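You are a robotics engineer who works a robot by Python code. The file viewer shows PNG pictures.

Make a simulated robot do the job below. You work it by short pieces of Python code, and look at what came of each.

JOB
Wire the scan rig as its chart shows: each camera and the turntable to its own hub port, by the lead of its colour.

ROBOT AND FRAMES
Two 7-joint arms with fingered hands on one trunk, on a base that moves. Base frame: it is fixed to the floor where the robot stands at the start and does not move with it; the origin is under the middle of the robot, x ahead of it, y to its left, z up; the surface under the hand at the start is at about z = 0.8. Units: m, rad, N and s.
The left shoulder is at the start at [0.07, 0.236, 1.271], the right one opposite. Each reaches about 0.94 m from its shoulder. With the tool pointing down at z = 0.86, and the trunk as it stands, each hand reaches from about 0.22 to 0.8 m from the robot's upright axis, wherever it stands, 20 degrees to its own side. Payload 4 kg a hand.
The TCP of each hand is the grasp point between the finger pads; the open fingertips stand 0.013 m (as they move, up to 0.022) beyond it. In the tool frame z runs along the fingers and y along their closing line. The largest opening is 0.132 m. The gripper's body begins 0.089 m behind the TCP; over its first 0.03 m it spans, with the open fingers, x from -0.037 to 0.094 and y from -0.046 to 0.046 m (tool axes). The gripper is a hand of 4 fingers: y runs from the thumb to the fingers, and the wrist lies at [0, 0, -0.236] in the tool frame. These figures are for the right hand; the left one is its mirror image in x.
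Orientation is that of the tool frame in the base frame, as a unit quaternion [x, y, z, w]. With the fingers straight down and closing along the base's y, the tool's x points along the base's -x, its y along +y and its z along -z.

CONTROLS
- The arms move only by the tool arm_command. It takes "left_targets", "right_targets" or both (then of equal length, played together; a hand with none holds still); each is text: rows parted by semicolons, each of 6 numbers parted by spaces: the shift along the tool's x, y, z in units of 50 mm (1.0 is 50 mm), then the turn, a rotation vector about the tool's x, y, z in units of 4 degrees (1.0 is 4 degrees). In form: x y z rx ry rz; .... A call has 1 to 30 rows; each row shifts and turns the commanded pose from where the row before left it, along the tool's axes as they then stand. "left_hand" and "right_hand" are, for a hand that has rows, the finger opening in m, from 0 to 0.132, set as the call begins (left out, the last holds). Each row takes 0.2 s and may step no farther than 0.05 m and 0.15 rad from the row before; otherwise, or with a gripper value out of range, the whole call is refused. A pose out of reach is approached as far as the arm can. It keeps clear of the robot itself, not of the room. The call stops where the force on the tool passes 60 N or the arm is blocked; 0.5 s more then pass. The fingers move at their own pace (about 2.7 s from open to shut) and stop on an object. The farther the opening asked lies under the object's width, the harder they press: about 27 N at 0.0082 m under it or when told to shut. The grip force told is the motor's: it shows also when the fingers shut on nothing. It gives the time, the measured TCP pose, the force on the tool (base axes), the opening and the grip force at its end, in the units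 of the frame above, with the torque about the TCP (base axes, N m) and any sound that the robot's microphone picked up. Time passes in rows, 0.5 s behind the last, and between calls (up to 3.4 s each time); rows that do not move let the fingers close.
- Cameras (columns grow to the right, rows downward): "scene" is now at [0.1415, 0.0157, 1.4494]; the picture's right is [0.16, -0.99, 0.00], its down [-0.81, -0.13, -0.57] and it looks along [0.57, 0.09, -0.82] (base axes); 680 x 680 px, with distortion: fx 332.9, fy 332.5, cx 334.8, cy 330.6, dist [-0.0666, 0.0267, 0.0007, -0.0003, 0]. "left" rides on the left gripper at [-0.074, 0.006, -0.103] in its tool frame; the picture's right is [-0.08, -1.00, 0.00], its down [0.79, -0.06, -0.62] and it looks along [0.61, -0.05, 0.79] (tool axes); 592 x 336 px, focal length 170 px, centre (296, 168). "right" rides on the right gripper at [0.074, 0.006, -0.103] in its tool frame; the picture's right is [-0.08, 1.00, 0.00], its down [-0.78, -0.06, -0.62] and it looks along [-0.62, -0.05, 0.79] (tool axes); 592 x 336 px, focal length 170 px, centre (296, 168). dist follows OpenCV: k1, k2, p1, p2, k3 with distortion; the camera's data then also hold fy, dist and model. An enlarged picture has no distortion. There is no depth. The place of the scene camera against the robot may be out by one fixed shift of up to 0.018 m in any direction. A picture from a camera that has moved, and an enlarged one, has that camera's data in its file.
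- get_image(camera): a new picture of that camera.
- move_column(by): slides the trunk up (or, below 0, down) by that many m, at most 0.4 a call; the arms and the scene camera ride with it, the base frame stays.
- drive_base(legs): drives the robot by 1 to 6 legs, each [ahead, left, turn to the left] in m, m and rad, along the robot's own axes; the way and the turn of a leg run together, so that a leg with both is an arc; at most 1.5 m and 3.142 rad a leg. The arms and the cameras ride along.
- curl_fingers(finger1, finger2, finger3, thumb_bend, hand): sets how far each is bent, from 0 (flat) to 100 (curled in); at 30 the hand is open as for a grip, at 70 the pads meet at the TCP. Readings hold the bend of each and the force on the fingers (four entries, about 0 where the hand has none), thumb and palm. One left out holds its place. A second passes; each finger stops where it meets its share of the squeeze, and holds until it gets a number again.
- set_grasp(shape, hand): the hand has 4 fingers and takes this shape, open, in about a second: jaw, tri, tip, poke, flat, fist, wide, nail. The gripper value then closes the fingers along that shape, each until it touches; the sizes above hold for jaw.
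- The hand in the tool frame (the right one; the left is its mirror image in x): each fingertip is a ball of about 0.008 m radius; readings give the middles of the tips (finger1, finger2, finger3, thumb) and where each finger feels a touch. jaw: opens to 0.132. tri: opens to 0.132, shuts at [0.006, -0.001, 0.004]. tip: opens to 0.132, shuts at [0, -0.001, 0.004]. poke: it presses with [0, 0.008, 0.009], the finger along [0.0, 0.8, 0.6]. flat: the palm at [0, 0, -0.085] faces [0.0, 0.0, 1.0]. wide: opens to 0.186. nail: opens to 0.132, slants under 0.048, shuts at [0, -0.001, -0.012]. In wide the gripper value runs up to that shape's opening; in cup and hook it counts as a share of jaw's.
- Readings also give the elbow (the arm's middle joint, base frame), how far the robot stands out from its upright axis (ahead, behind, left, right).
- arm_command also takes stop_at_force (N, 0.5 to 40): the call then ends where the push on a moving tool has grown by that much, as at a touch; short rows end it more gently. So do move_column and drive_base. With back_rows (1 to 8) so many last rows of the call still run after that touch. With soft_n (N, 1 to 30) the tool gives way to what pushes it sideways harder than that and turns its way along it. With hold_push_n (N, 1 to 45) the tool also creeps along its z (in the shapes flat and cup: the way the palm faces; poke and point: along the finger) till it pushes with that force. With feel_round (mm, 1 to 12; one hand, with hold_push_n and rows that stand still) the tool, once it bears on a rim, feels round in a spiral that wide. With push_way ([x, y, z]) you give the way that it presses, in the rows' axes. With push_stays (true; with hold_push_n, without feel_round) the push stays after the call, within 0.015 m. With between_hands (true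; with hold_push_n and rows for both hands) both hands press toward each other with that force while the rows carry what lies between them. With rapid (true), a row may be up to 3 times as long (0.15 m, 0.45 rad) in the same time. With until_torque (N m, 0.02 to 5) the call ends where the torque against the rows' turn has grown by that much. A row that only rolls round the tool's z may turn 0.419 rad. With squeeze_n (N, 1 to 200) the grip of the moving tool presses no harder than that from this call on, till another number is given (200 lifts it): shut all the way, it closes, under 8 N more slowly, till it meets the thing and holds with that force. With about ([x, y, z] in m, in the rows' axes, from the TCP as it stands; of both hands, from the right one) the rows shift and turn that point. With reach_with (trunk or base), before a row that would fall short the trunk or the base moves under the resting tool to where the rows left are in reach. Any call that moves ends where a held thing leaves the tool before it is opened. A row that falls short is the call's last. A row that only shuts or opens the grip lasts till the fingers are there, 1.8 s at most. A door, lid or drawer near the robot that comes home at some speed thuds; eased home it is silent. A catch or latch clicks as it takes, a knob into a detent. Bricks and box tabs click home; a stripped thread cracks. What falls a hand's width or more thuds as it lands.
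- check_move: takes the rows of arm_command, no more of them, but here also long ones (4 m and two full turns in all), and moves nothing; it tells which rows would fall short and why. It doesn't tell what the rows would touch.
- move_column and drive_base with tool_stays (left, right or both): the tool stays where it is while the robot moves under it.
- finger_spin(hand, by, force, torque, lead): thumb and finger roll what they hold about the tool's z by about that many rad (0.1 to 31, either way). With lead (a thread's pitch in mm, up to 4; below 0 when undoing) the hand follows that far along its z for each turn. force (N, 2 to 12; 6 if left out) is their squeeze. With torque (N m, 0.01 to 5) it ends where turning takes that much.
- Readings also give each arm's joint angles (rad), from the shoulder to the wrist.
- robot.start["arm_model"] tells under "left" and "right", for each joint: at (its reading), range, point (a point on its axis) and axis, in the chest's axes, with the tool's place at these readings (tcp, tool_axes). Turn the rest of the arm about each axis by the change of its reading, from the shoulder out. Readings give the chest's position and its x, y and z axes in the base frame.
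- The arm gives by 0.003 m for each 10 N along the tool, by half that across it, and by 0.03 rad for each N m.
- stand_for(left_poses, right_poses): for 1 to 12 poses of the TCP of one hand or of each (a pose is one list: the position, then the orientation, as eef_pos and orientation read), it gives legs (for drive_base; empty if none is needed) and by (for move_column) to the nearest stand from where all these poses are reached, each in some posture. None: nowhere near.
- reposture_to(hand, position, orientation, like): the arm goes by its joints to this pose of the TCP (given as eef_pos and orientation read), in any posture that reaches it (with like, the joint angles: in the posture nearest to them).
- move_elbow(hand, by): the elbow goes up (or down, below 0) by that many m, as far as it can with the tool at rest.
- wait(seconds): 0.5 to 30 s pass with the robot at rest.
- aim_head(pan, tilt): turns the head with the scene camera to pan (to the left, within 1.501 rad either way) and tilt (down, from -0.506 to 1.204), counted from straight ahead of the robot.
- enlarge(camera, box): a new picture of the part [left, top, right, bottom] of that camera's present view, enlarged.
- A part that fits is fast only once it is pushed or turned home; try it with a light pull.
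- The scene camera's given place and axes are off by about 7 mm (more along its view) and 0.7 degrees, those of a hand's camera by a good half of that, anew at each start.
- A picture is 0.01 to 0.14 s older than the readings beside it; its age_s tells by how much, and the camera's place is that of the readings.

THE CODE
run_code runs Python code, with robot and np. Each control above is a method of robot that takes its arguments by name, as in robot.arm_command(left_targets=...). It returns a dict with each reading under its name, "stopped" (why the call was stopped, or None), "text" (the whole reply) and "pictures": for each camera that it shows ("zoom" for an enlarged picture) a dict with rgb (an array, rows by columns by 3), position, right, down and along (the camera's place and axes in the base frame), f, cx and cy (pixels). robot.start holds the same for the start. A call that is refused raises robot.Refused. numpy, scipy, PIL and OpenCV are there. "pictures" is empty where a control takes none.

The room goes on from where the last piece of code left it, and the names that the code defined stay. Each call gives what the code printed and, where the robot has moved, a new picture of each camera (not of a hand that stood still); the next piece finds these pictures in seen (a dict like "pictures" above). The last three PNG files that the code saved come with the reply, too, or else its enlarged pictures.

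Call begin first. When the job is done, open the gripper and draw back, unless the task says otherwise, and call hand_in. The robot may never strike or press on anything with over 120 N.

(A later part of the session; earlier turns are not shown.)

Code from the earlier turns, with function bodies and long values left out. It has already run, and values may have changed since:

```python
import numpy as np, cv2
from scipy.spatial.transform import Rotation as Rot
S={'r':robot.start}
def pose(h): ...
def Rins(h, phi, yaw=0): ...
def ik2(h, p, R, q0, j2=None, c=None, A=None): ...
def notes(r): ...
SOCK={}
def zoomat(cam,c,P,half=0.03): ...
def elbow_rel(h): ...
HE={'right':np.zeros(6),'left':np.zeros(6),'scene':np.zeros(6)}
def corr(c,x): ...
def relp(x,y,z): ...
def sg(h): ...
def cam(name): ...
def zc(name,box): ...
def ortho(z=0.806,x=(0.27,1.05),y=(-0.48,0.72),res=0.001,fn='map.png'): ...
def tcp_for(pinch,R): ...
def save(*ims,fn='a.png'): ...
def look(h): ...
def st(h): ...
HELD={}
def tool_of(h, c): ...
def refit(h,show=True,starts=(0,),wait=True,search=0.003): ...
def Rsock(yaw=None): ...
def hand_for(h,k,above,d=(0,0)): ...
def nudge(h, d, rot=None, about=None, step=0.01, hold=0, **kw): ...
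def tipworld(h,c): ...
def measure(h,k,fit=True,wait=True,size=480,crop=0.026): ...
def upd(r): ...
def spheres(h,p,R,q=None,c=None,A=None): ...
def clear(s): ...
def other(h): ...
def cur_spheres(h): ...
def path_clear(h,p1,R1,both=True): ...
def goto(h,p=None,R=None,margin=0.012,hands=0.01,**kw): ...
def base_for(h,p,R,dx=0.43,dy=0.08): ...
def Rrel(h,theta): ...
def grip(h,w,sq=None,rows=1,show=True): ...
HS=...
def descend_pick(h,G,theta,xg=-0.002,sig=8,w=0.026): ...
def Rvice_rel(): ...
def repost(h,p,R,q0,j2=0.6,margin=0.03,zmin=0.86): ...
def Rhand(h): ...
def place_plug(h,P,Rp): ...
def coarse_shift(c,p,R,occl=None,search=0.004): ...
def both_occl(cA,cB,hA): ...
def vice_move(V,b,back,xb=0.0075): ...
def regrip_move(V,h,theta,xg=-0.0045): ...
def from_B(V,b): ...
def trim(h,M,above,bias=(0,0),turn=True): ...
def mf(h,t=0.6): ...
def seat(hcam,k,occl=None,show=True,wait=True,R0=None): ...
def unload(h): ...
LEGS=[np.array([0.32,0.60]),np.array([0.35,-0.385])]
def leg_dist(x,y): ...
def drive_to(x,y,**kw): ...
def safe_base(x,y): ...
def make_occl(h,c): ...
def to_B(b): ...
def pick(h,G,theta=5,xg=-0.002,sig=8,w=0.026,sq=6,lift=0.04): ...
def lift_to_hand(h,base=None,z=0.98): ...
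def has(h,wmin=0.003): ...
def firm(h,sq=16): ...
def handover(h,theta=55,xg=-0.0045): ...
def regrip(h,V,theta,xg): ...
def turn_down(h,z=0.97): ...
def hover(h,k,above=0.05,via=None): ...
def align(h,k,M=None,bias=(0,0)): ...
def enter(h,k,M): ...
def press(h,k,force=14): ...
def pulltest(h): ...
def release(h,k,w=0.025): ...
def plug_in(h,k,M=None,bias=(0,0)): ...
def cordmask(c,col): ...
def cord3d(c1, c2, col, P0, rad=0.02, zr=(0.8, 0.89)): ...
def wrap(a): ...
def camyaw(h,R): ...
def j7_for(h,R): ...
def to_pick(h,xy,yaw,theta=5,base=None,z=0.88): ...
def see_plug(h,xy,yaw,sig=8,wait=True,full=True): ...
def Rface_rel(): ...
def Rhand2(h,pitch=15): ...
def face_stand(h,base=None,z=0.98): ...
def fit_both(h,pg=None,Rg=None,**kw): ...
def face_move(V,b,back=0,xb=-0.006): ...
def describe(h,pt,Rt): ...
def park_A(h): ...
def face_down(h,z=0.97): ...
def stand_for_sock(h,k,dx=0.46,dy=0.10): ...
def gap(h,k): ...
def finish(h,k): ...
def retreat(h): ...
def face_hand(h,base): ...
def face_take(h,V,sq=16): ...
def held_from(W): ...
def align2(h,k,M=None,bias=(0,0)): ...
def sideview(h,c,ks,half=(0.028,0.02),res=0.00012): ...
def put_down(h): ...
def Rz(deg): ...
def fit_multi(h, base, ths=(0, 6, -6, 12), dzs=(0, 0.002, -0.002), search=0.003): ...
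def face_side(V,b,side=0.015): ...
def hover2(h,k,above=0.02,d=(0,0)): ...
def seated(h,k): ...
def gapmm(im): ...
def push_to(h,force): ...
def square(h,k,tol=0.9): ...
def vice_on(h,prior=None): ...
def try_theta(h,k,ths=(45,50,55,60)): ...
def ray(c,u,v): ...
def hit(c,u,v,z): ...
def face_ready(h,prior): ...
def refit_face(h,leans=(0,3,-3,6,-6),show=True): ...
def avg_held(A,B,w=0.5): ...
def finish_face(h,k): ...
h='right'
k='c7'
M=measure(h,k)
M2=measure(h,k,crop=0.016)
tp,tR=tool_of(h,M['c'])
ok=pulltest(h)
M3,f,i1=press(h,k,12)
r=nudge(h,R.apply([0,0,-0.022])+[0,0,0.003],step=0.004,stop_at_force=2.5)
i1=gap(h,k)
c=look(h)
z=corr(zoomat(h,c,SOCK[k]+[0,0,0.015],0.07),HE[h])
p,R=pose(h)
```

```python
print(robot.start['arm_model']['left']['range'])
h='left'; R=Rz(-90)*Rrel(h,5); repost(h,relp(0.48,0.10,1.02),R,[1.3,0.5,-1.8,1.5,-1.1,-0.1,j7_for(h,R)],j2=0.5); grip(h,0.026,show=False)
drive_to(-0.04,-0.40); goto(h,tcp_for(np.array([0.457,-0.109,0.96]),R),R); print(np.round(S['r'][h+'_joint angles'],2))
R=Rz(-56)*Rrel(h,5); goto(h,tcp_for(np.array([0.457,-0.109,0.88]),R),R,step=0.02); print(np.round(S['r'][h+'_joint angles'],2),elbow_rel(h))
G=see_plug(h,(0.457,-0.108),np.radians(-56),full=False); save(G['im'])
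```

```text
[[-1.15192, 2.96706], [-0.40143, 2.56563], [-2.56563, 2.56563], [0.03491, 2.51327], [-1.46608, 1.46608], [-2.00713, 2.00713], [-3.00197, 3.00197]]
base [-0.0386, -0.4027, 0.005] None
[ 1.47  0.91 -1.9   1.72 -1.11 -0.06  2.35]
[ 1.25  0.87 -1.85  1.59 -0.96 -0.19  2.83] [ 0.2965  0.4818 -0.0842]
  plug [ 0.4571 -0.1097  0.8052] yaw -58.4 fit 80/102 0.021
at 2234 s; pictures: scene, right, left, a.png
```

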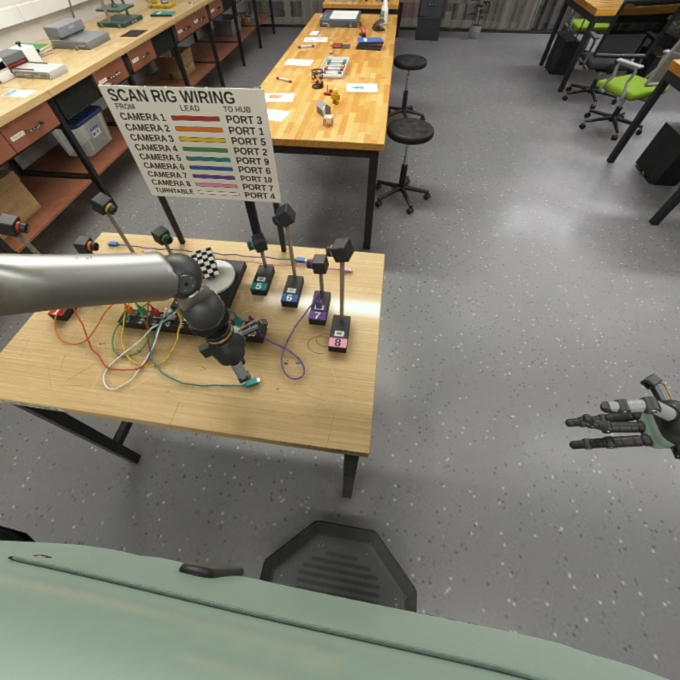

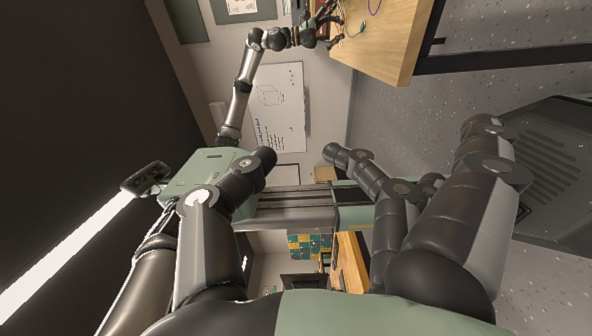

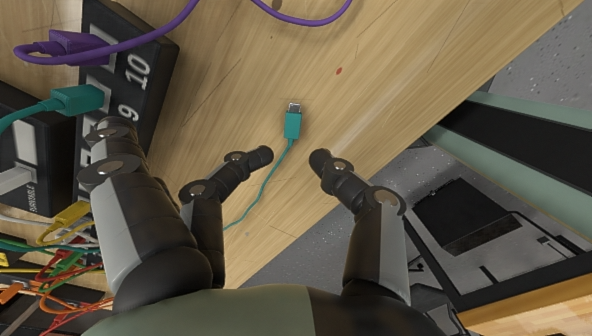

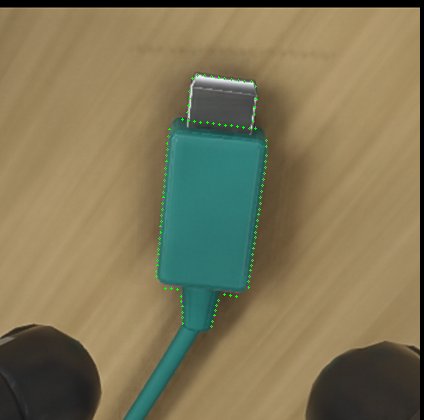

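```python
F=pick(h,G,xg=-0.003); HP=held_from(F)
goto(h,*place_plug(h,[0.42,-0.16,0.92],Rz(-80)),step=0.012); goto(h,*place_plug(h,[0.40,-0.27,0.98],Rz(-90)),step=0.015); drive_to(-0.09,-0.33,tool_stays='left'); goto(h,*place_plug(h,relp(0.48,0,0.98),Rz(-90)),step=0.015)
st(h); F=refit(h,search=0.002); a=zc('scene',[130,230,430,440])['rgb']; save(a,fn='b.png')
```

```text
plug [ 0.4576 -0.108   0.8052] yaw -58.5 fit 78/101 0.036
  touch True [-0.08 -0.02  0.07] None
  plug [ 0.4578 -0.1078  0.8052] yaw -58.6 fit 78/99 0.069
  in tool [-0.0024 -0.0006  0.0092] theta 5.3 skew -0.0 roll -0.0 tips (mm) [[-2.8, 20.7, 3.7], [-3.0, -22.7, 6.9]]
  grip left t 2241.8 w 0.0144 g 6.3 tips [0.0002, 0.0143, 0.005] [0.0005, -0.0172, 0.0027] ff [0.0, 4.9, 0.1, 0.0, 5.3, 0.0] F [-0.7, 0.6, -0.4]
  fit 54/73 0.036  in tool [-0.0021 -0.0008  0.0106] theta 1.8 skew 0.0 roll 1.1 tips (mm) [[-2.5, 15.0, 5.8], [-2.9, -16.5, 7.5]]
base [-0.0935, -0.3309, -0.001] None
  pinch [ 0.3865 -0.3289  0.9862] tips [0.0002, 0.0143, 0.005] [0.0005, -0.0172, 0.0027] ff [0.0, 4.8, 0.0, 0.0, 4.8, 0.1] F [0.3, 0.0, 0.1] touch [None, [-0.0004, 0.008, 0.0056], None, [0.0003, -0.0104, 0.0031]]
  fit 59/77 0.026  in tool [-0.0022 -0.0008  0.0107] theta 3.2 skew -0.1 roll 1.1 tips (mm) [[-2.8, 15.0, 5.8], [-3.1, -16.5, 7.5]]
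at 2254 s; pictures: scene, right, left, a.png, b.png
```

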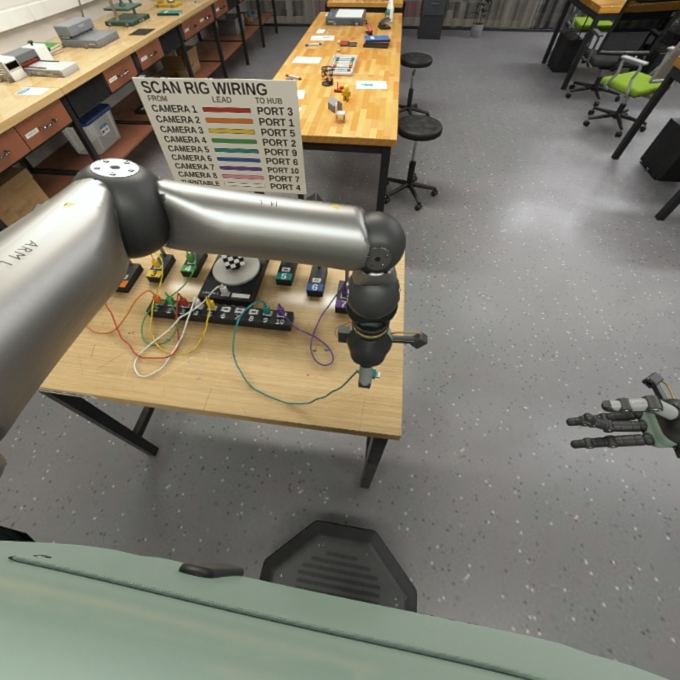

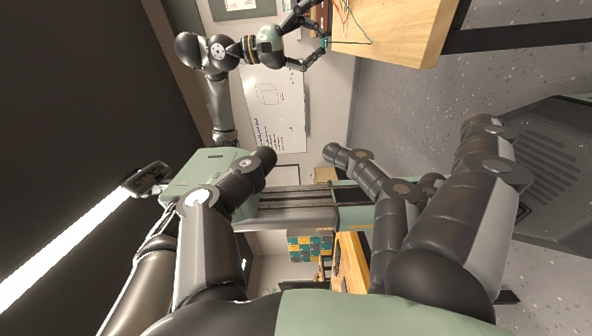

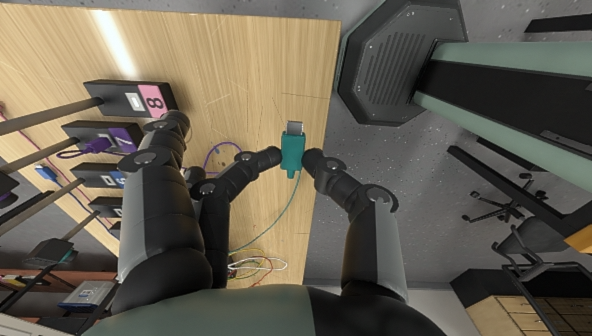

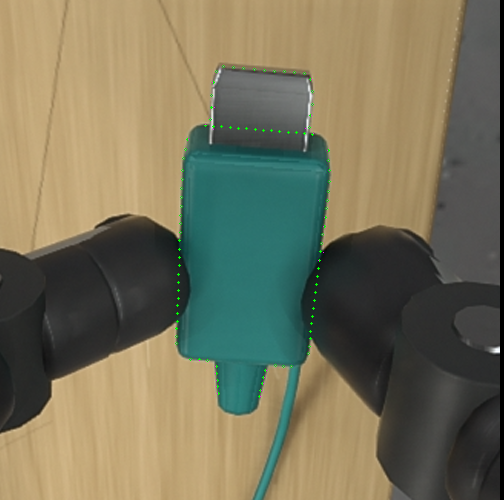

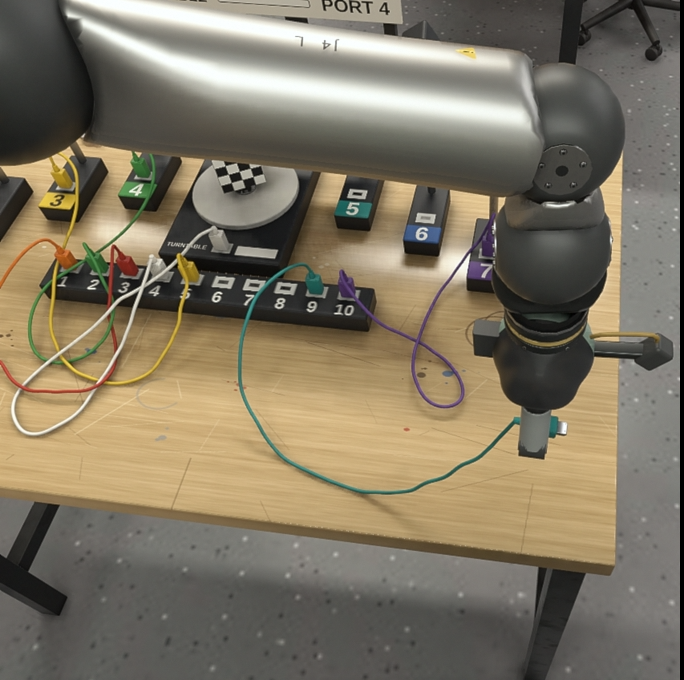

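```python
def firm(h,sq=16,f3=0):
    b=other(h)
    grip(h,0.0,sq=12,rows=3,show=False); grip(h,0.0,sq=sq,rows=4,show=False); print('  bends',S['r'][h+'_bend'])
    upd(robot.curl_fingers(finger1=0,finger3=f3,hand=h)); r=upd(robot.wait(seconds=3))
    V=fit_both(h,search=0.002); HELD[h]=V['inA']; save(*V['ims']); print('  idle',r[h+'_bend'],r[h+'_finger forces'],r[h+'_fingertips'])
    nudge(b,V['R'].apply([0.08,0,0]),step=0.03); to_B(b)
    return V
def handover(h,theta=55,xg=-0.0045,f3=0):
    for rep in range(3):
        V=vice_on(h)
        if regrip(h,V,theta,xg): break
        print('  again')
    return firm(h,f3=f3)
V=handover(h,theta=48,f3=60)
```

```text
119 0 0 [72, 64] [ 1.3  1.1 -2.2]  in tool [-0.0019 -0.0009  0.0111] theta 4.6 skew -0.1 roll 1.1 tips (mm) [[-2.6, 15.0, 6.2], [-3.1, -16.5, 7.8]]
    117 0 -0.002 [72, 64] [ 1.3  1.1 -2.2]  in tool [-0.0019 -0.0009  0.011 ] theta 4.6 skew -0.1 roll 1.2 tips (mm) [[-2.6, 15.0, 6.2], [-3.1, -16.5, 7.8]]
    101 0 0.002 [71, 56] [-0.6  4.4  0.4]  in tool [-0.0023 -0.0008  0.0106] theta 3.0 skew -0.1 roll 0.9 tips (mm) [[-2.8, 15.0, 5.7], [-3.1, -16.5, 7.5]]
    88 7 0.002 [75, 50] [ 1.1  4.7 -1.8]  in tool [-0.0013 -0.0009  0.012 ] theta 6.4 skew -0.4 roll 1.4 tips (mm) [[-2.4, 15.1, 7.1], [-2.7, -16.5, 8.6]]
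  shift [-0.7  2.4 -6.8]
  fit 76/79 0.031  in tool [-0.0033 -0.0009  0.0069] theta 51.0 skew -0.7 roll 1.1 tips (mm) [[-2.4, 15.1, -2.5], [-4.9, -16.2, 0.0]]
  two views 111 [79, 48] 0.041 offset [ 1.1  1.3 -2.8]  in tool [-0.0033 -0.0009  0.0069] theta 50.9 skew -0.7 roll 1.5 tips (mm) [[-2.4, 15.1, -2.4], [-4.9, -16.2, -0.1]]
  bends [19.0, 67.0, 26.0, 65.0]
  two views 94 [77, 49] 0.065 offset [1.8 0.7 1.5]  in tool [-0.0032 -0.0008  0.0067] theta 49.2 skew -1.4 roll 2.8 tips (mm) [[-3.6, 14.2, -0.4], [-4.6, -15.9, -0.8]]
  idle [7.0, 67.0, 43.0, 65.0] [0.0, 14.9, 0.0, 0.0, 15.0, 0.0] [[-0.0232, 0.0966, -0.007], [-0.0002, 0.0135, 0.005], [0.0236, 0.0508, 0.0108], [0.0001, -0.0166, 0.0029]]
at 2288 s; pictures: scene, right, left, b.png, a.png
```

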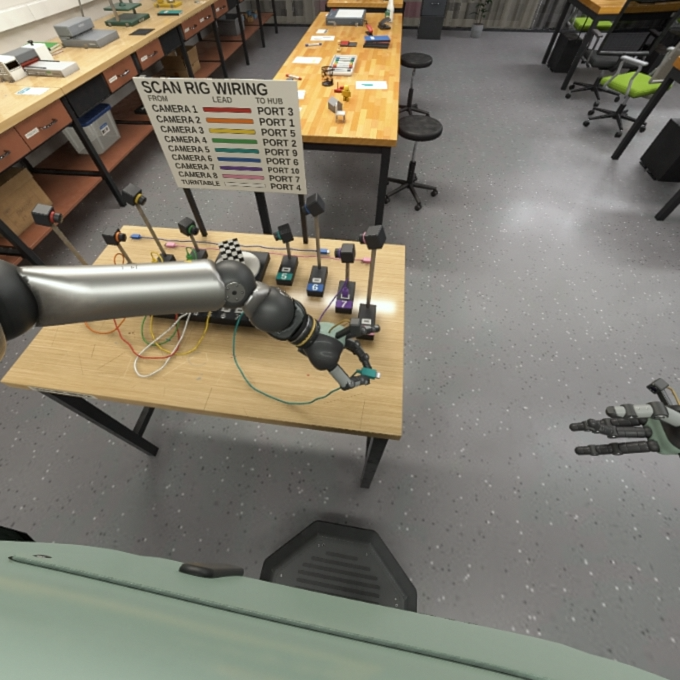

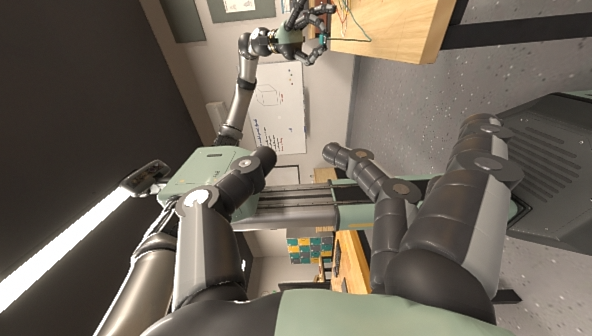

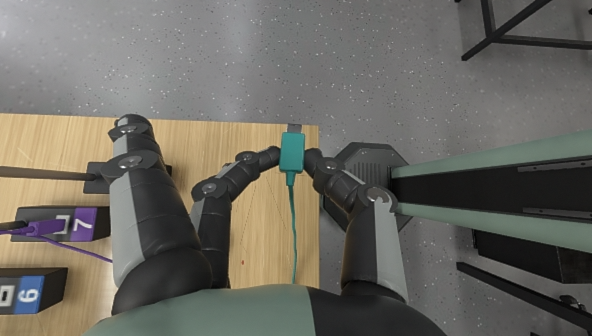

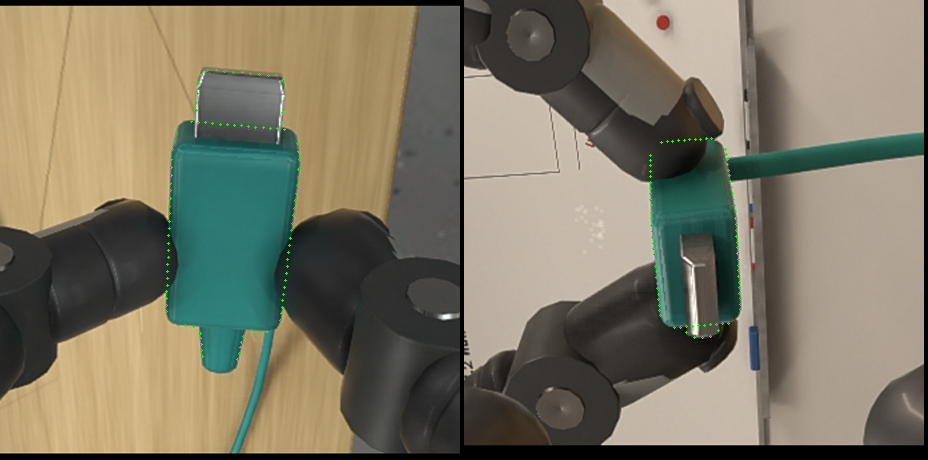

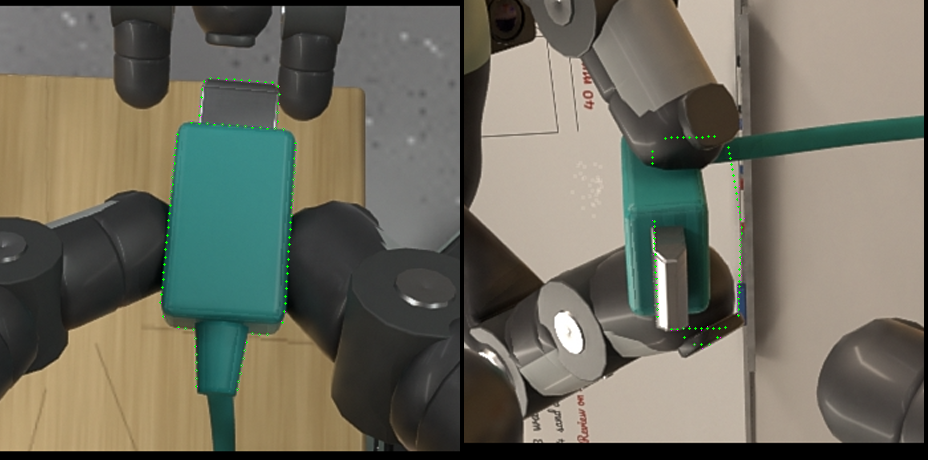

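```python
HS0=HS.copy(); HS[11]=[-0.023,0.051,0.011,0.011]; HS[12]=[-0.023,0.068,-0.015,0.011]; HS[13]=[-0.023,0.068,-0.05,0.012]
k='c5'; refit(h,show=False); turn_down(h); drive_to(-0.11,-0.62); print(mf(h,0.5),pose(h)[0]); a=zc('scene',[60,220,360,430])['rgb']
drive_to(-0.09,-0.30); drive_to(0.02,-0.16); goto(h,*place_plug(h,[0.56,-0.09,0.98],Rsock()),step=0.02); drive_to(0.07,-0.13)
goto(h,*hand_for(h,k,0.09,d=(-0.09,-0.01)),step=0.015); goto(h,*hand_for(h,k,0.04,d=(-0.03,0)),step=0.012,margin=0.006)
print(np.round(S['r'][h+'_joint angles'],2),elbow_rel(h),clear(cur_spheres(h))); c=look(h); save(a,zc('scene',[200,290,420,480])['rgb'],fn='b.png'); save(cv2.resize(c['rgb'],None,fx=2,fy=2)[::-1,::-1])
```

```text
fit 76/77 0.026  in tool [-0.0033 -0.0007  0.0066] theta 50.8 skew -1.2 roll 1.2 tips (mm) [[-3.5, 14.1, -1.1], [-4.7, -16.0, -0.6]]
base [-0.1055, -0.6215, 0.001] None
[ 0.03  0.08 -0.12] [ 0.4201 -0.523   0.9655]
base [-0.09, -0.299, 0.003] None
base [0.0197, -0.1572, 0.001] None
base [0.0673, -0.1343, -0.004] None
[ 1.37  0.26 -2.19  1.28 -0.48 -0.59  0.97] [ 0.3982  0.3027 -0.0838] (np.float64(0.035830118467027404), 'head5', np.int64(11))
at 2311 s; pictures: scene, right, left, b.png, a.png
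```

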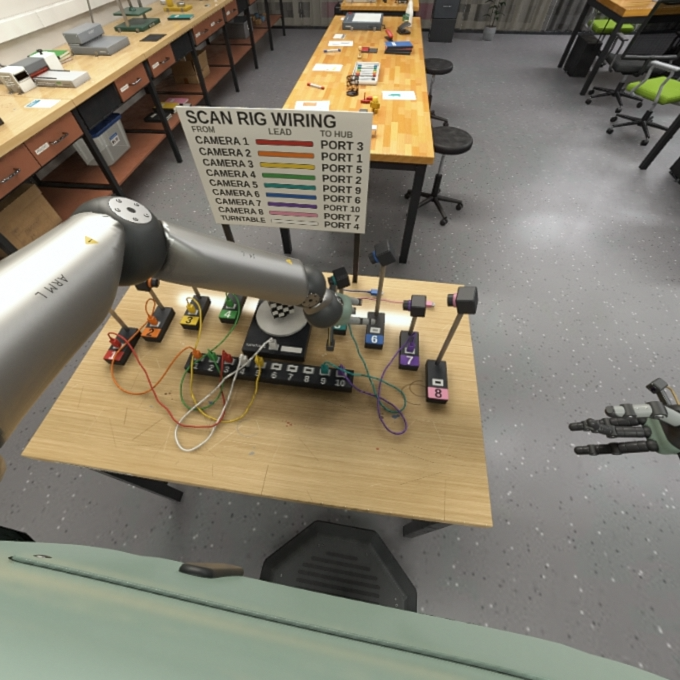

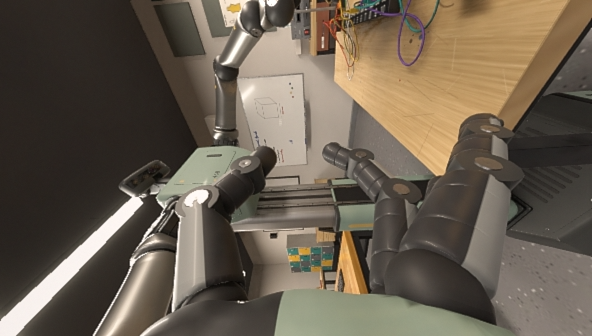

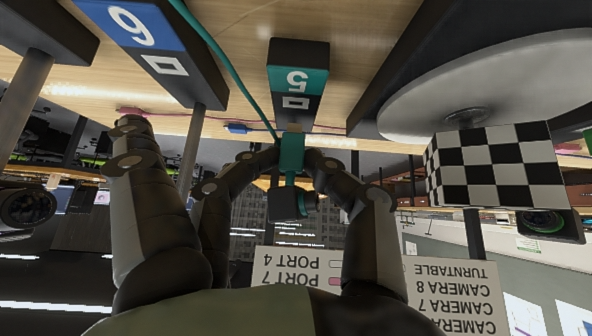

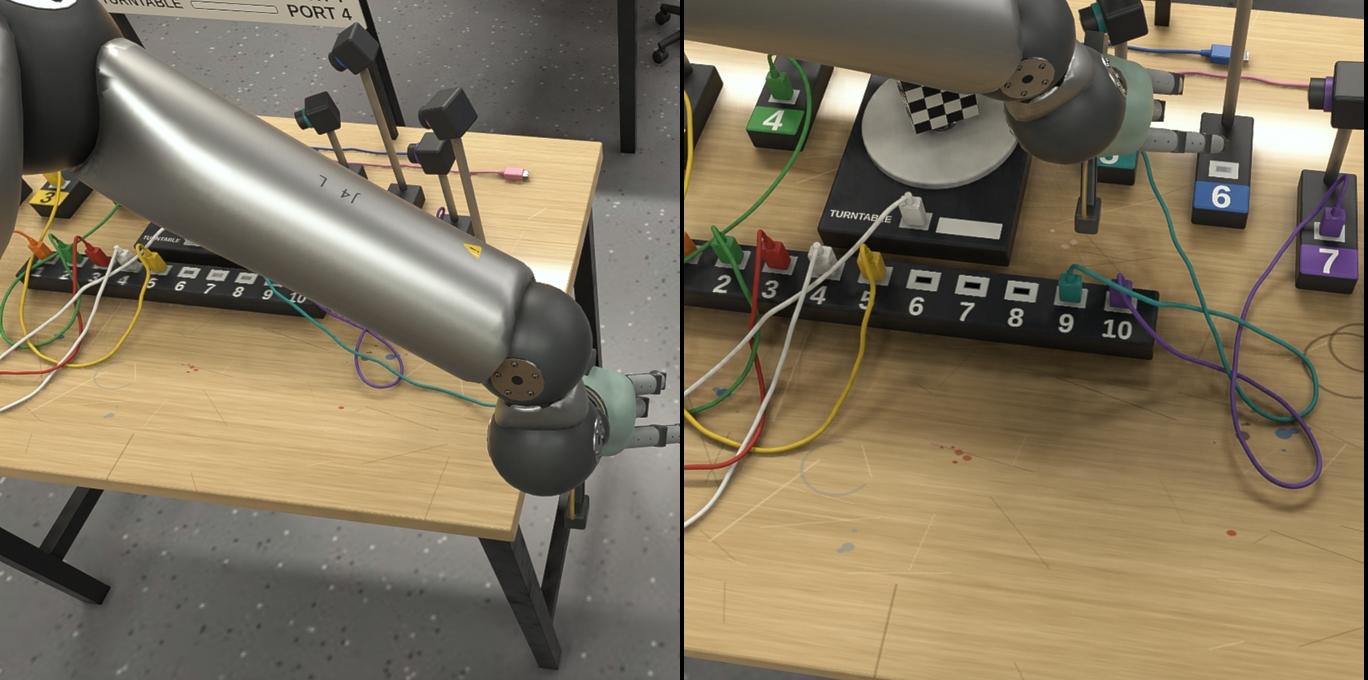

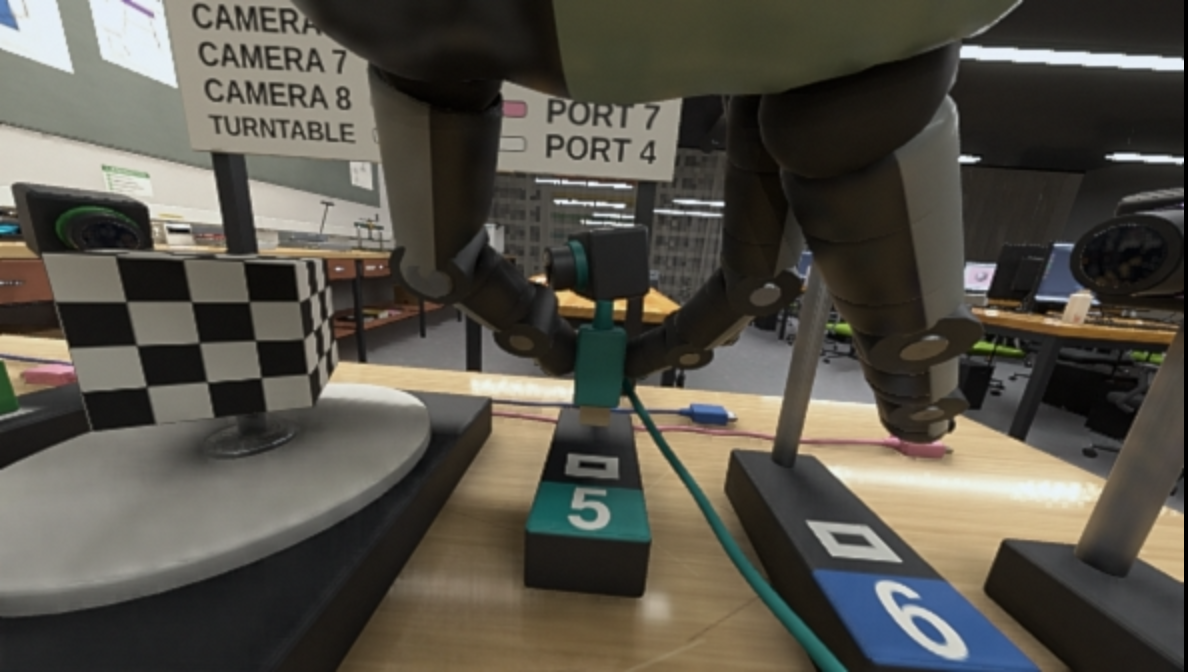

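```python
for i in range(3):
    r=upd(robot.curl_fingers(finger1=0,hand=h))
    if r[h+'_bend'][0]<2: break
print(r[h+'_bend']); p,R=hand_for(h,k,-0.011); print((p+R.apply(np.array(r[h+'_fingertips']))).round(4))
goto(h,*hand_for(h,k,0.014),step=0.008,margin=0.004); print(mf(h,0.5))
plug_in(h,k); HS=HS0.copy()
```

```text
[0.0, 67.0, 51.0, 65.0]
[[ 0.7709 -0.1395  0.8471]
 [ 0.7991 -0.0491  0.8458]
 [ 0.8208 -0.0717  0.8565]
 [ 0.7977 -0.019   0.847 ]]
[-0.39 -0.18 -0.15]
  fit 75/77 0.027  in tool [-0.0034 -0.0007  0.0065] theta 48.1 skew -1.9 roll 2.3 tips (mm) [[-3.7, 14.1, -0.8], [-4.5, -16.1, -0.9]]
  tip-slot mm [-0.8 -0.1 12.5] turn needed [-0.7 -2.7 -0.9] | frame {'n': [18, 9, 18, 18], 'med': 0.032} [ 0.7  0.3 -0.9] F [-0.2, -0.14, -0.03]
  fit 73/78 0.03  in tool [-0.0036 -0.0007  0.0064] theta 50.1 skew -1.9 roll 2.1 tips (mm) [[-3.7, 14.1, -1.2], [-4.5, -16.1, -1.1]]
  tip-slot mm [ 0.4 -0.3  2.6] turn needed [-0.3  1.1 -0. ] | frame {'n': [18, 6, 18, 18], 'med': 0.014} [ 0.9  0.6 -0.6] F [-0.3, 0.05, -0.11]
  tip-slot mm [ 1.4  0.1 -2.4] turn needed [-0.3  1.  -0.1] | frame {'n': [18, 2, 18, 18], 'med': 0.011} [-0.3  1.5 -0.9] F [-0.41, 0.18, 0.92]
  tip-slot mm [  2.2  -0.1 -10.2] turn needed [-0.1  1.4 -0.3] | frame {'n': [18, 2, 18, 8], 'med': 0.011} [-0.1  1.6 -0.9] F [-0.91, 0.32, 11.26]
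  pull [ 0.18  0.07 -2.05]
  tip-slot mm [  1.9  -0.4 -10.3] turn needed [-0.3  1.5 -0.3] | frame {'n': [18, 2, 18, 9], 'med': 0.01} [ 0.6  0.1 -0.3] F [-0.4, 2.72, 10.96]
at 2343 s; pictures: scene, left, a.png
```

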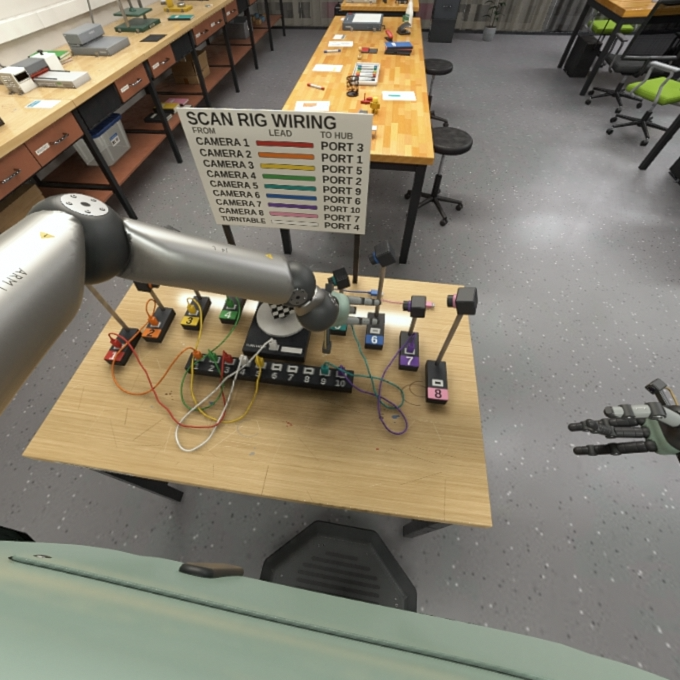

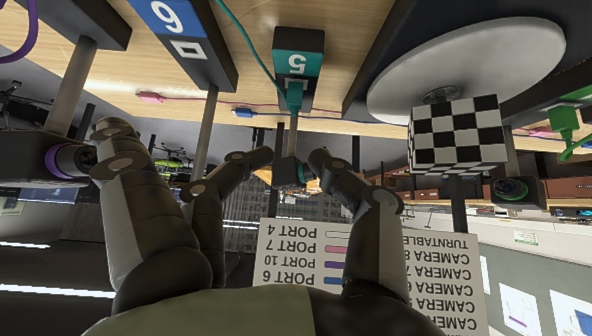

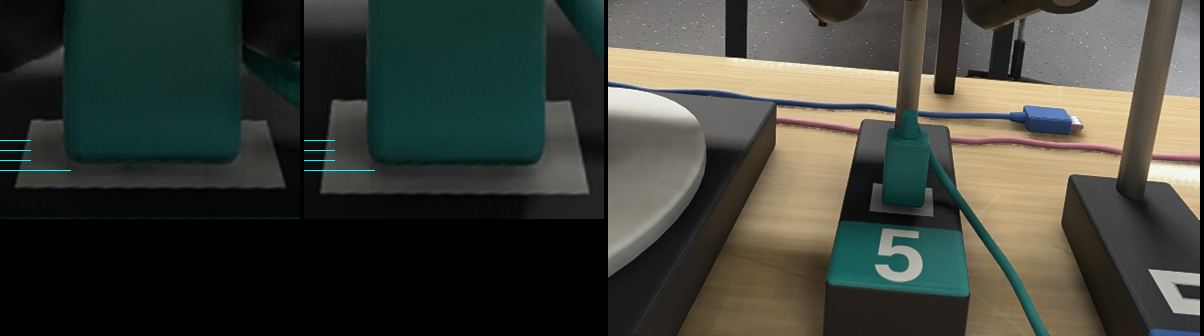

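```python
p,R=pose(h); goto(h,[0.68,-0.04,0.99],R,step=0.02,margin=0.004); goto(h,[0.60,-0.02,1.02],R); drive_to(-0.18,-0.10)
R=Rins(h,np.radians(55),0); goto(h,[0.45,0.02,0.98],R); goto(h,[0.45,0.02,0.90],R,step=0.02)
c=look(h); save(*sideview(h,c,['p4','p5','p9','p10']))
```

```text
base [-0.1751, -0.0982, 0.007] None
at 2352 s; pictures: scene, right, left, a.png
```

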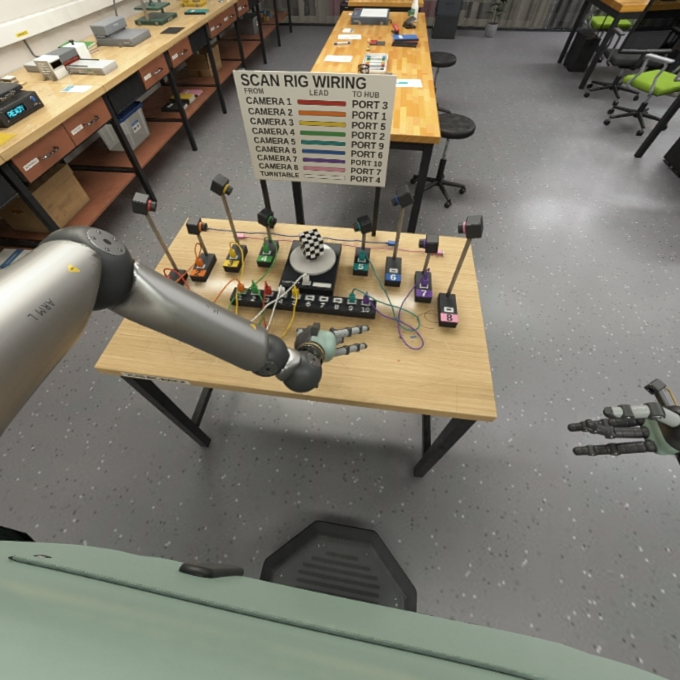

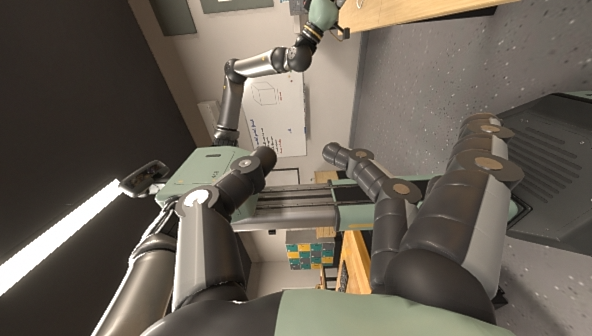

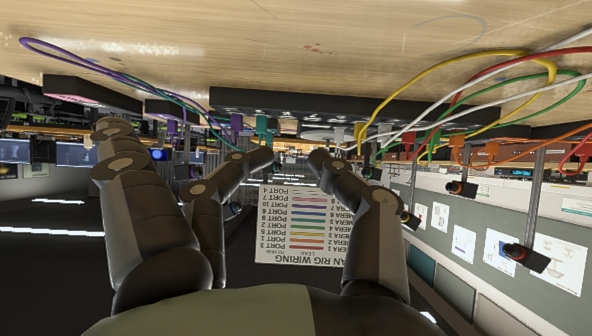

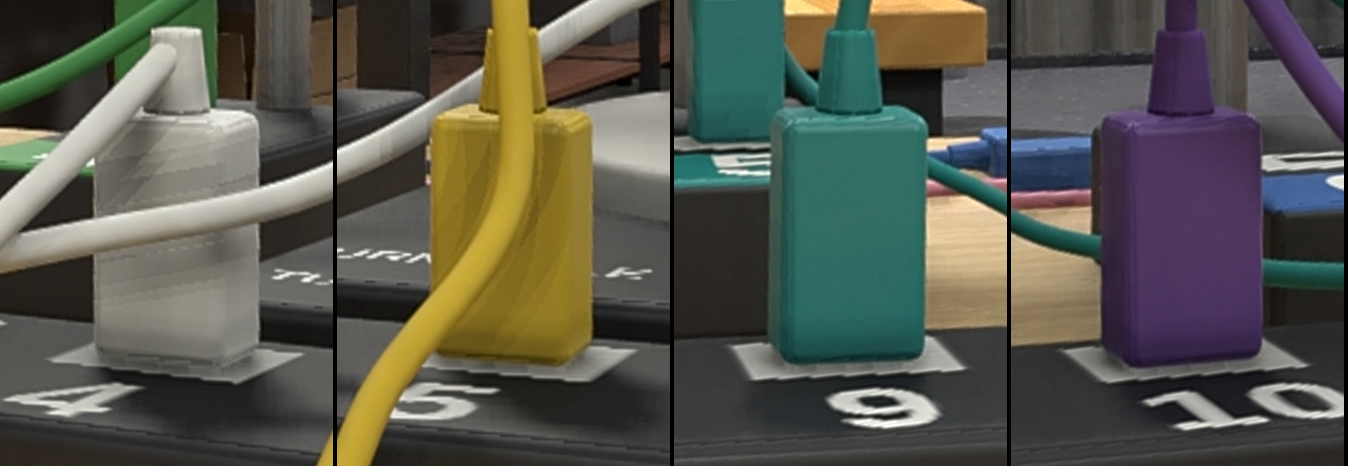

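```python
goto(h,[0.42,0.05,1.02],step=0.02); R=Rz(-90)*Rrel(h,5); repost(h,relp(0.48,0.20,1.10),R,[1.3,0.5,-1.8,1.5,-1.1,-0.1,j7_for(h,R)],j2=0.5); grip(h,0.026,show=False)
drive_to(-0.18,-0.55)
c=cam('scene'); print({k_:v for k_,v in S['r'].items() if 'stand' in k_ or 'chest' in k_ or 'column' in k_ or 'out' in k_})
```

```text
base [-0.1845, -0.5534, -0.002] None
{'stands out': [0.596, 0.288, 0.537, 0.674], 'chest position': [-0.1803, -0.5509, 1.426], 'chest axes': [[1.0, -0.0036, -0.003], [0.0036, 1.0, -0.0004], [0.003, 0.0004, 1.0]], "right joints allow a turn about the tool's z of": [6.283, -1.571], 'right hand out of reach, approached as far as the arm can': "row 9 (row 9: the arm would meet the robot's body; short by 0.005 m and 0.035 rad)", "left joints allow a turn about the tool's z of": [5.76, -0.175], 'left hand out of reach, approached as far as the arm can': "row 4 (row 4: the arm would meet the robot's body; short by 0.02 m and 0.0 rad)"}
at 2361 s; pictures: scene, right, left
```

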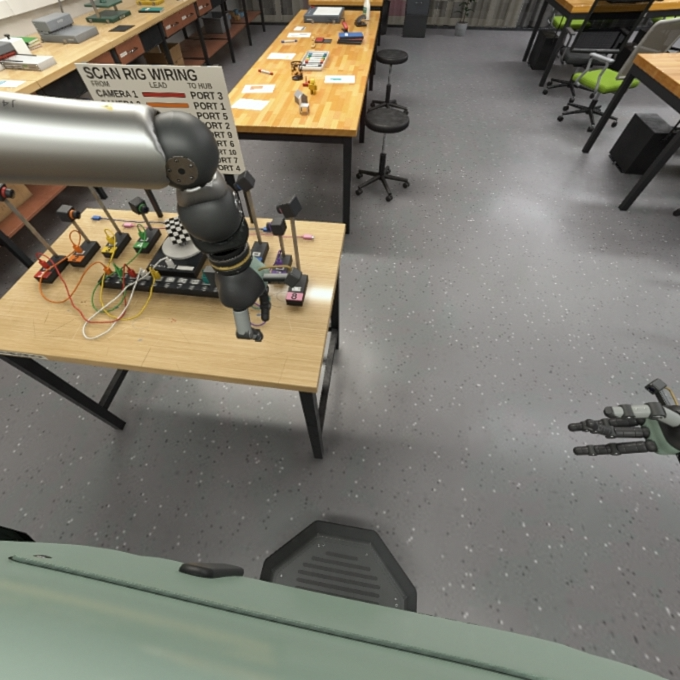

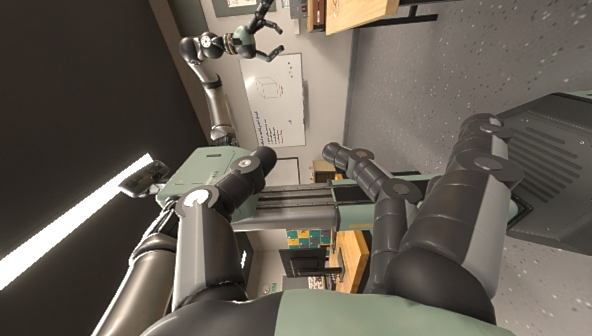

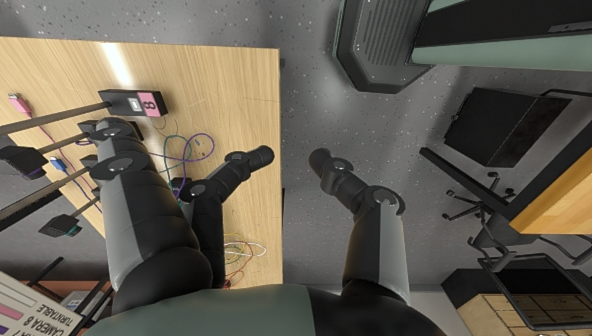

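```python
cl=cam('left'); print('desk leg behind',hit(cl,420,150,0).round(2),'desk corner',hit(cl,513,222,0.75).round(2))
print('stool',hit(c,383,190,0).round(2),'desk legs',hit(c,622,208,0).round(2),hit(c,585,151,0).round(2),'table legs',hit(c,318,455,0).round(2),hit(c,338,347,0).round(2),'right edge of view',hit(c,679,400,0).round(2),hit(c,679,560,0).round(2),LEGS)
R=Rz(-90)*Rrel('left',5); q0=np.array(S['r']['left_joint angles']); print(q0.round(2))
for cz in (1.426,1.6):
  for P in ([0.45,0.3,1.2],[0.45,0.3,1.4],[0.45,0.3,1.55],[0.55,0.3,1.55],[0.35,0.45,1.55]):
    for pit in (0,40):
        Rr=Rot.from_euler('y',-np.radians(pit))*R
        q,e,m,pts=ik2('left',P,Rr,q0,None,c=np.array([0,0,cz]),A=np.eye(3)); print(cz,P,pit,q.round(2),round(e,4),round(m,2))
```

```text
desk leg behind [-0.75  0.13  0.  ] desk corner [-0.64  0.09  0.75]
stool [ 2.55 -0.52  0.  ] desk legs [ 2.58 -2.37  0.  ] [ 3.47 -2.33  0.  ] table legs [ 0.37 -0.39  0.  ] [ 0.97 -0.39  0.  ] right edge of view [ 0.92 -2.13  0.  ] [ 0.2  -1.84  0.  ] [array([0.32, 0.6 ]), array([ 0.35 , -0.385])]
[ 1.85  0.78 -1.98  1.99 -1.22  0.13  2.75]
1.426 [0.45, 0.3, 1.2] 0 [ 2.31  1.   -2.25  2.07 -1.29  0.37  2.57] 0.0 0.18
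1.426 [0.45, 0.3, 1.2] 40 [ 0.41  1.29 -0.15  2.51 -1.47 -0.43  2.45] 0.0176 0.0
1.426 [0.45, 0.3, 1.4] 0 [ 2.82  0.71 -2.47  1.85 -1.39  0.88  2.39] 0.0001 0.07
1.426 [0.45, 0.3, 1.4] 40 [ 2.82  1.29 -2.02  2.44 -1.44  0.2   2.71] 0.0002 0.03
1.426 [0.45, 0.3, 1.55] 0 [ 2.97  0.46 -2.57  1.58 -1.47  1.14  2.19] 0.0474 0.0
1.426 [0.45, 0.3, 1.55] 40 [ 2.97  1.03 -2.    2.06 -1.47  0.44  2.57] 0.0255 0.0
1.426 [0.55, 0.3, 1.55] 0 [ 2.77  0.38 -2.57  1.29 -1.47  1.11  2.07] 0.0568 0.0
1.426 [0.55, 0.3, 1.55] 40 [ 2.84  0.89 -2.1   1.79 -1.36  0.39  2.43] 0.0001 0.1
1.426 [0.35, 0.45, 1.55] 0 [ 2.97  0.72 -2.57  1.71 -1.47  0.91  2.18] 0.1779 0.0
1.426 [0.35, 0.45, 1.55] 40 [ 0.84  2.35 -0.07  2.03 -1.22  0.81  2.09] 0.0 0.22
1.6 [0.45, 0.3, 1.2] 0 [ 1.66  1.04 -1.99  1.95 -1.17 -0.02  2.46] 0.0 0.3
1.6 [0.45, 0.3, 1.2] 40 [-0.36  0.63  0.22  2.32 -1.02 -0.89  1.39] 0.0 0.19
1.6 [0.45, 0.3, 1.4] 0 [ 2.4   0.97 -2.28  2.06 -1.3   0.43  2.57] 0.0 0.17
1.6 [0.45, 0.3, 1.4] 40 [ 0.67  1.35 -0.33  2.51 -1.47 -0.33  2.51] 0.0201 0.0
1.6 [0.45, 0.3, 1.55] 0 [ 2.78  0.76 -2.43  1.89 -1.38  0.82  2.44] 0.0001 0.09
1.6 [0.45, 0.3, 1.55] 40 [ 2.78  1.32 -2.03  2.49 -1.42  0.14  2.72] 0.0003 0.03
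1.6 [0.55, 0.3, 1.55] 0 [ 2.55  0.54 -2.46  1.48 -1.35  0.88  2.24] 0.0001 0.1
1.6 [0.55, 0.3, 1.55] 40 [ 2.54  1.15 -2.05  2.18 -1.25  0.02  2.57] 0.0 0.21
1.6 [0.35, 0.45, 1.55] 0 [ 2.97  0.97 -2.57  2.09 -1.47  0.68  2.38] 0.1086 0.0
1.6 [0.35, 0.45, 1.55] 40 [ 1.3   2.22 -0.67  2.42 -1.14  0.44  2.12] 0.0001 0.09
at 2361 s; pictures: none, as the robot has not moved
```

```python
r=upd(robot.move_column(by=0.25)); print(r['chest position'],r['stopped']); notes(r); print(r['text'][:300])
cz=r['chest position'][2]
for P in ([0.45,0.15,1.3],[0.45,0.15,1.55],[0.5,0.3,1.55],[0.4,0.3,1.55],[0.5,0.0,1.55]):
    for pit in (0,30,60):
        Rr=Rot.from_euler('x',-np.radians(pit))*R
        q,e,m,pts=ik2('left',P,Rr,q0,None,c=np.array([0,0,cz]),A=np.eye(3)); print(cz,P,pit,q.round(2),round(e,4),round(m,2))
```

```text
[-0.1777, -0.5524, 1.4589] None
  >> right hand out of reach, approached as far as the arm can: row 1
time: 2362.5
left_eef_pos: [0.3005, -0.3542, 1.1335]
left_orientation: [0.71, 0.703, -0.032, 0.029]
left_wrist_force: [0.6, -0.5, -0.5]
left_wrist_torque: [0.0, 0.0, 0.01]
left_width: 0.0258
left_gripper_force: 0.1
left_shape: tip
left_bend: [0.0, 62.0, 0.0, 62.0]
left_finger forces: [0.0, 0.0, 0.1,
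1.4589 [0.45, 0.15, 1.3] 0 [ 2.28  0.66 -1.98  2.06 -1.26  0.52  2.96] 0.0001 0.04
1.4589 [0.45, 0.15, 1.3] 30 [ 1.8   1.11 -1.52  2.1  -1.16  0.52  2.76] 0.0 0.24
1.4589 [0.45, 0.15, 1.3] 60 [ 0.69  1.17 -0.5   2.03 -1.08  0.64  2.52] 0.0 0.39
1.4589 [0.45, 0.15, 1.55] 0 [ 2.89  0.26 -2.4   1.57 -1.34  1.27  2.5 ] 0.0001 0.07
1.4589 [0.45, 0.15, 1.55] 30 [ 2.6   0.84 -1.91  1.72 -1.26  1.09  2.78] 0.0 0.21
1.4589 [0.45, 0.15, 1.55] 60 [ 1.54  1.09 -0.72  1.86 -1.26  0.89  2.91] 0.0001 0.09
1.4589 [0.5, 0.3, 1.55] 0 [ 2.85  0.44 -2.57  1.47 -1.47  1.1   2.13] 0.0317 0.0
1.4589 [0.5, 0.3, 1.55] 30 [ 2.76  0.66 -2.57  1.32 -1.47  1.39  2.  ] 0.0094 0.0
1.4589 [0.5, 0.3, 1.55] 60 [ 2.54  1.09 -2.2   1.38 -1.19  1.44  2.34] 0.0 0.27
1.4589 [0.4, 0.3, 1.55] 0 [ 2.97  0.5  -2.57  1.69 -1.47  1.15  2.23] 0.0493 0.0
1.4589 [0.4, 0.3, 1.55] 30 [ 2.97  0.92 -2.46  1.67 -1.47  1.27  2.25] 0.0247 0.0
1.4589 [0.4, 0.3, 1.55] 60 [ 2.74  1.37 -2.11  1.72 -1.36  1.32  2.45] 0.0002 0.11
1.4589 [0.5, 0.0, 1.55] 0 [ 2.73 -0.12 -2.38  1.17 -1.25  1.43  2.64] 0.0001 0.19
1.4589 [0.5, 0.0, 1.55] 30 [ 2.28  0.49 -1.56  1.48 -1.3   0.87  2.92] 0.0001 0.08
1.4589 [0.5, 0.0, 1.55] 60 [ 1.53  0.65 -0.7   1.74 -1.29  0.53  2.99] 0.0001 0.01
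at 2363 s; pictures: scene, right, left
```

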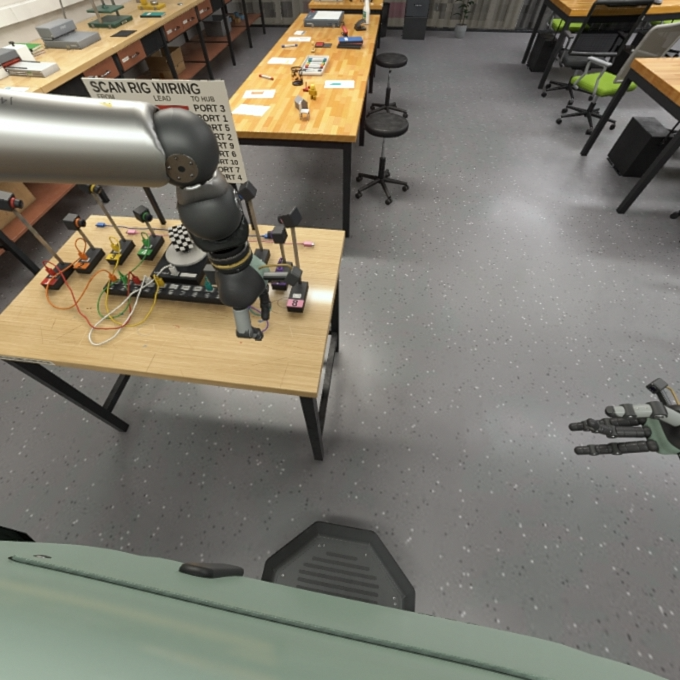

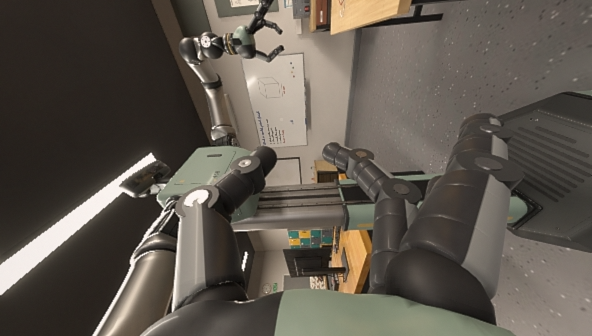

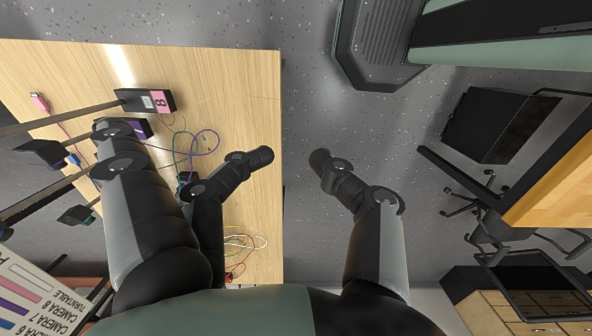

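```python
def Rup(h,pit,yaw=0): return Rz(yaw)*Rot.from_euler('x',-sg(h)*np.radians(pit))*Rz(-90*sg(h))*Rrel(h,5)
for P,pit,yw in (((0.48,0.45,1.0),0,0),((0.48,0.30,1.10),20,0),((0.48,0.25,1.30),50,0),((0.48,0.30,1.45),70,15),((0.48,0.40,1.52),75,30),((0.48,0.42,1.58),75,30)):
    goto(h,relp(*P),Rup(h,pit,yw),step=0.03); print(P,pit,np.round(S['r'][h+'_joint angles'],2),elbow_rel(h),S['r']['chest position'])
```

```text
(0.48, 0.45, 1.0) 0 [ 1.66  1.16 -2.18  1.6  -1.    0.1   2.02] [ 0.2328  0.5442 -0.0039] [-0.1791, -0.5528, 1.4587]
(0.48, 0.3, 1.1) 20 [ 1.74  1.2  -2.    1.84 -1.02  0.33  2.25] [0.2187 0.5518 0.013 ] [-0.1792, -0.5532, 1.4583]
(0.48, 0.25, 1.3) 50 [ 1.81  1.36 -1.73  1.86 -0.98  0.86  2.39] [0.1661 0.5705 0.0208] [-0.1797, -0.5529, 1.4626]
(0.48, 0.3, 1.45) 70 [ 1.84  1.63 -1.55  1.9  -0.66  1.03  2.85] [0.0727 0.5846 0.0065] [-0.1812, -0.5522, 1.4578]
(0.48, 0.4, 1.52) 75 [ 1.98  1.77 -1.48  1.81 -0.76  1.    2.93] [ 0.0284  0.5831 -0.0148] [-0.1803, -0.5518, 1.4596]
(0.48, 0.42, 1.58) 75 [ 1.98  1.66 -1.29  1.64 -1.01  1.04  2.87] [0.0626 0.5833 0.0089] [-0.1805, -0.5517, 1.4596]
at 2377 s; pictures: scene, left
```

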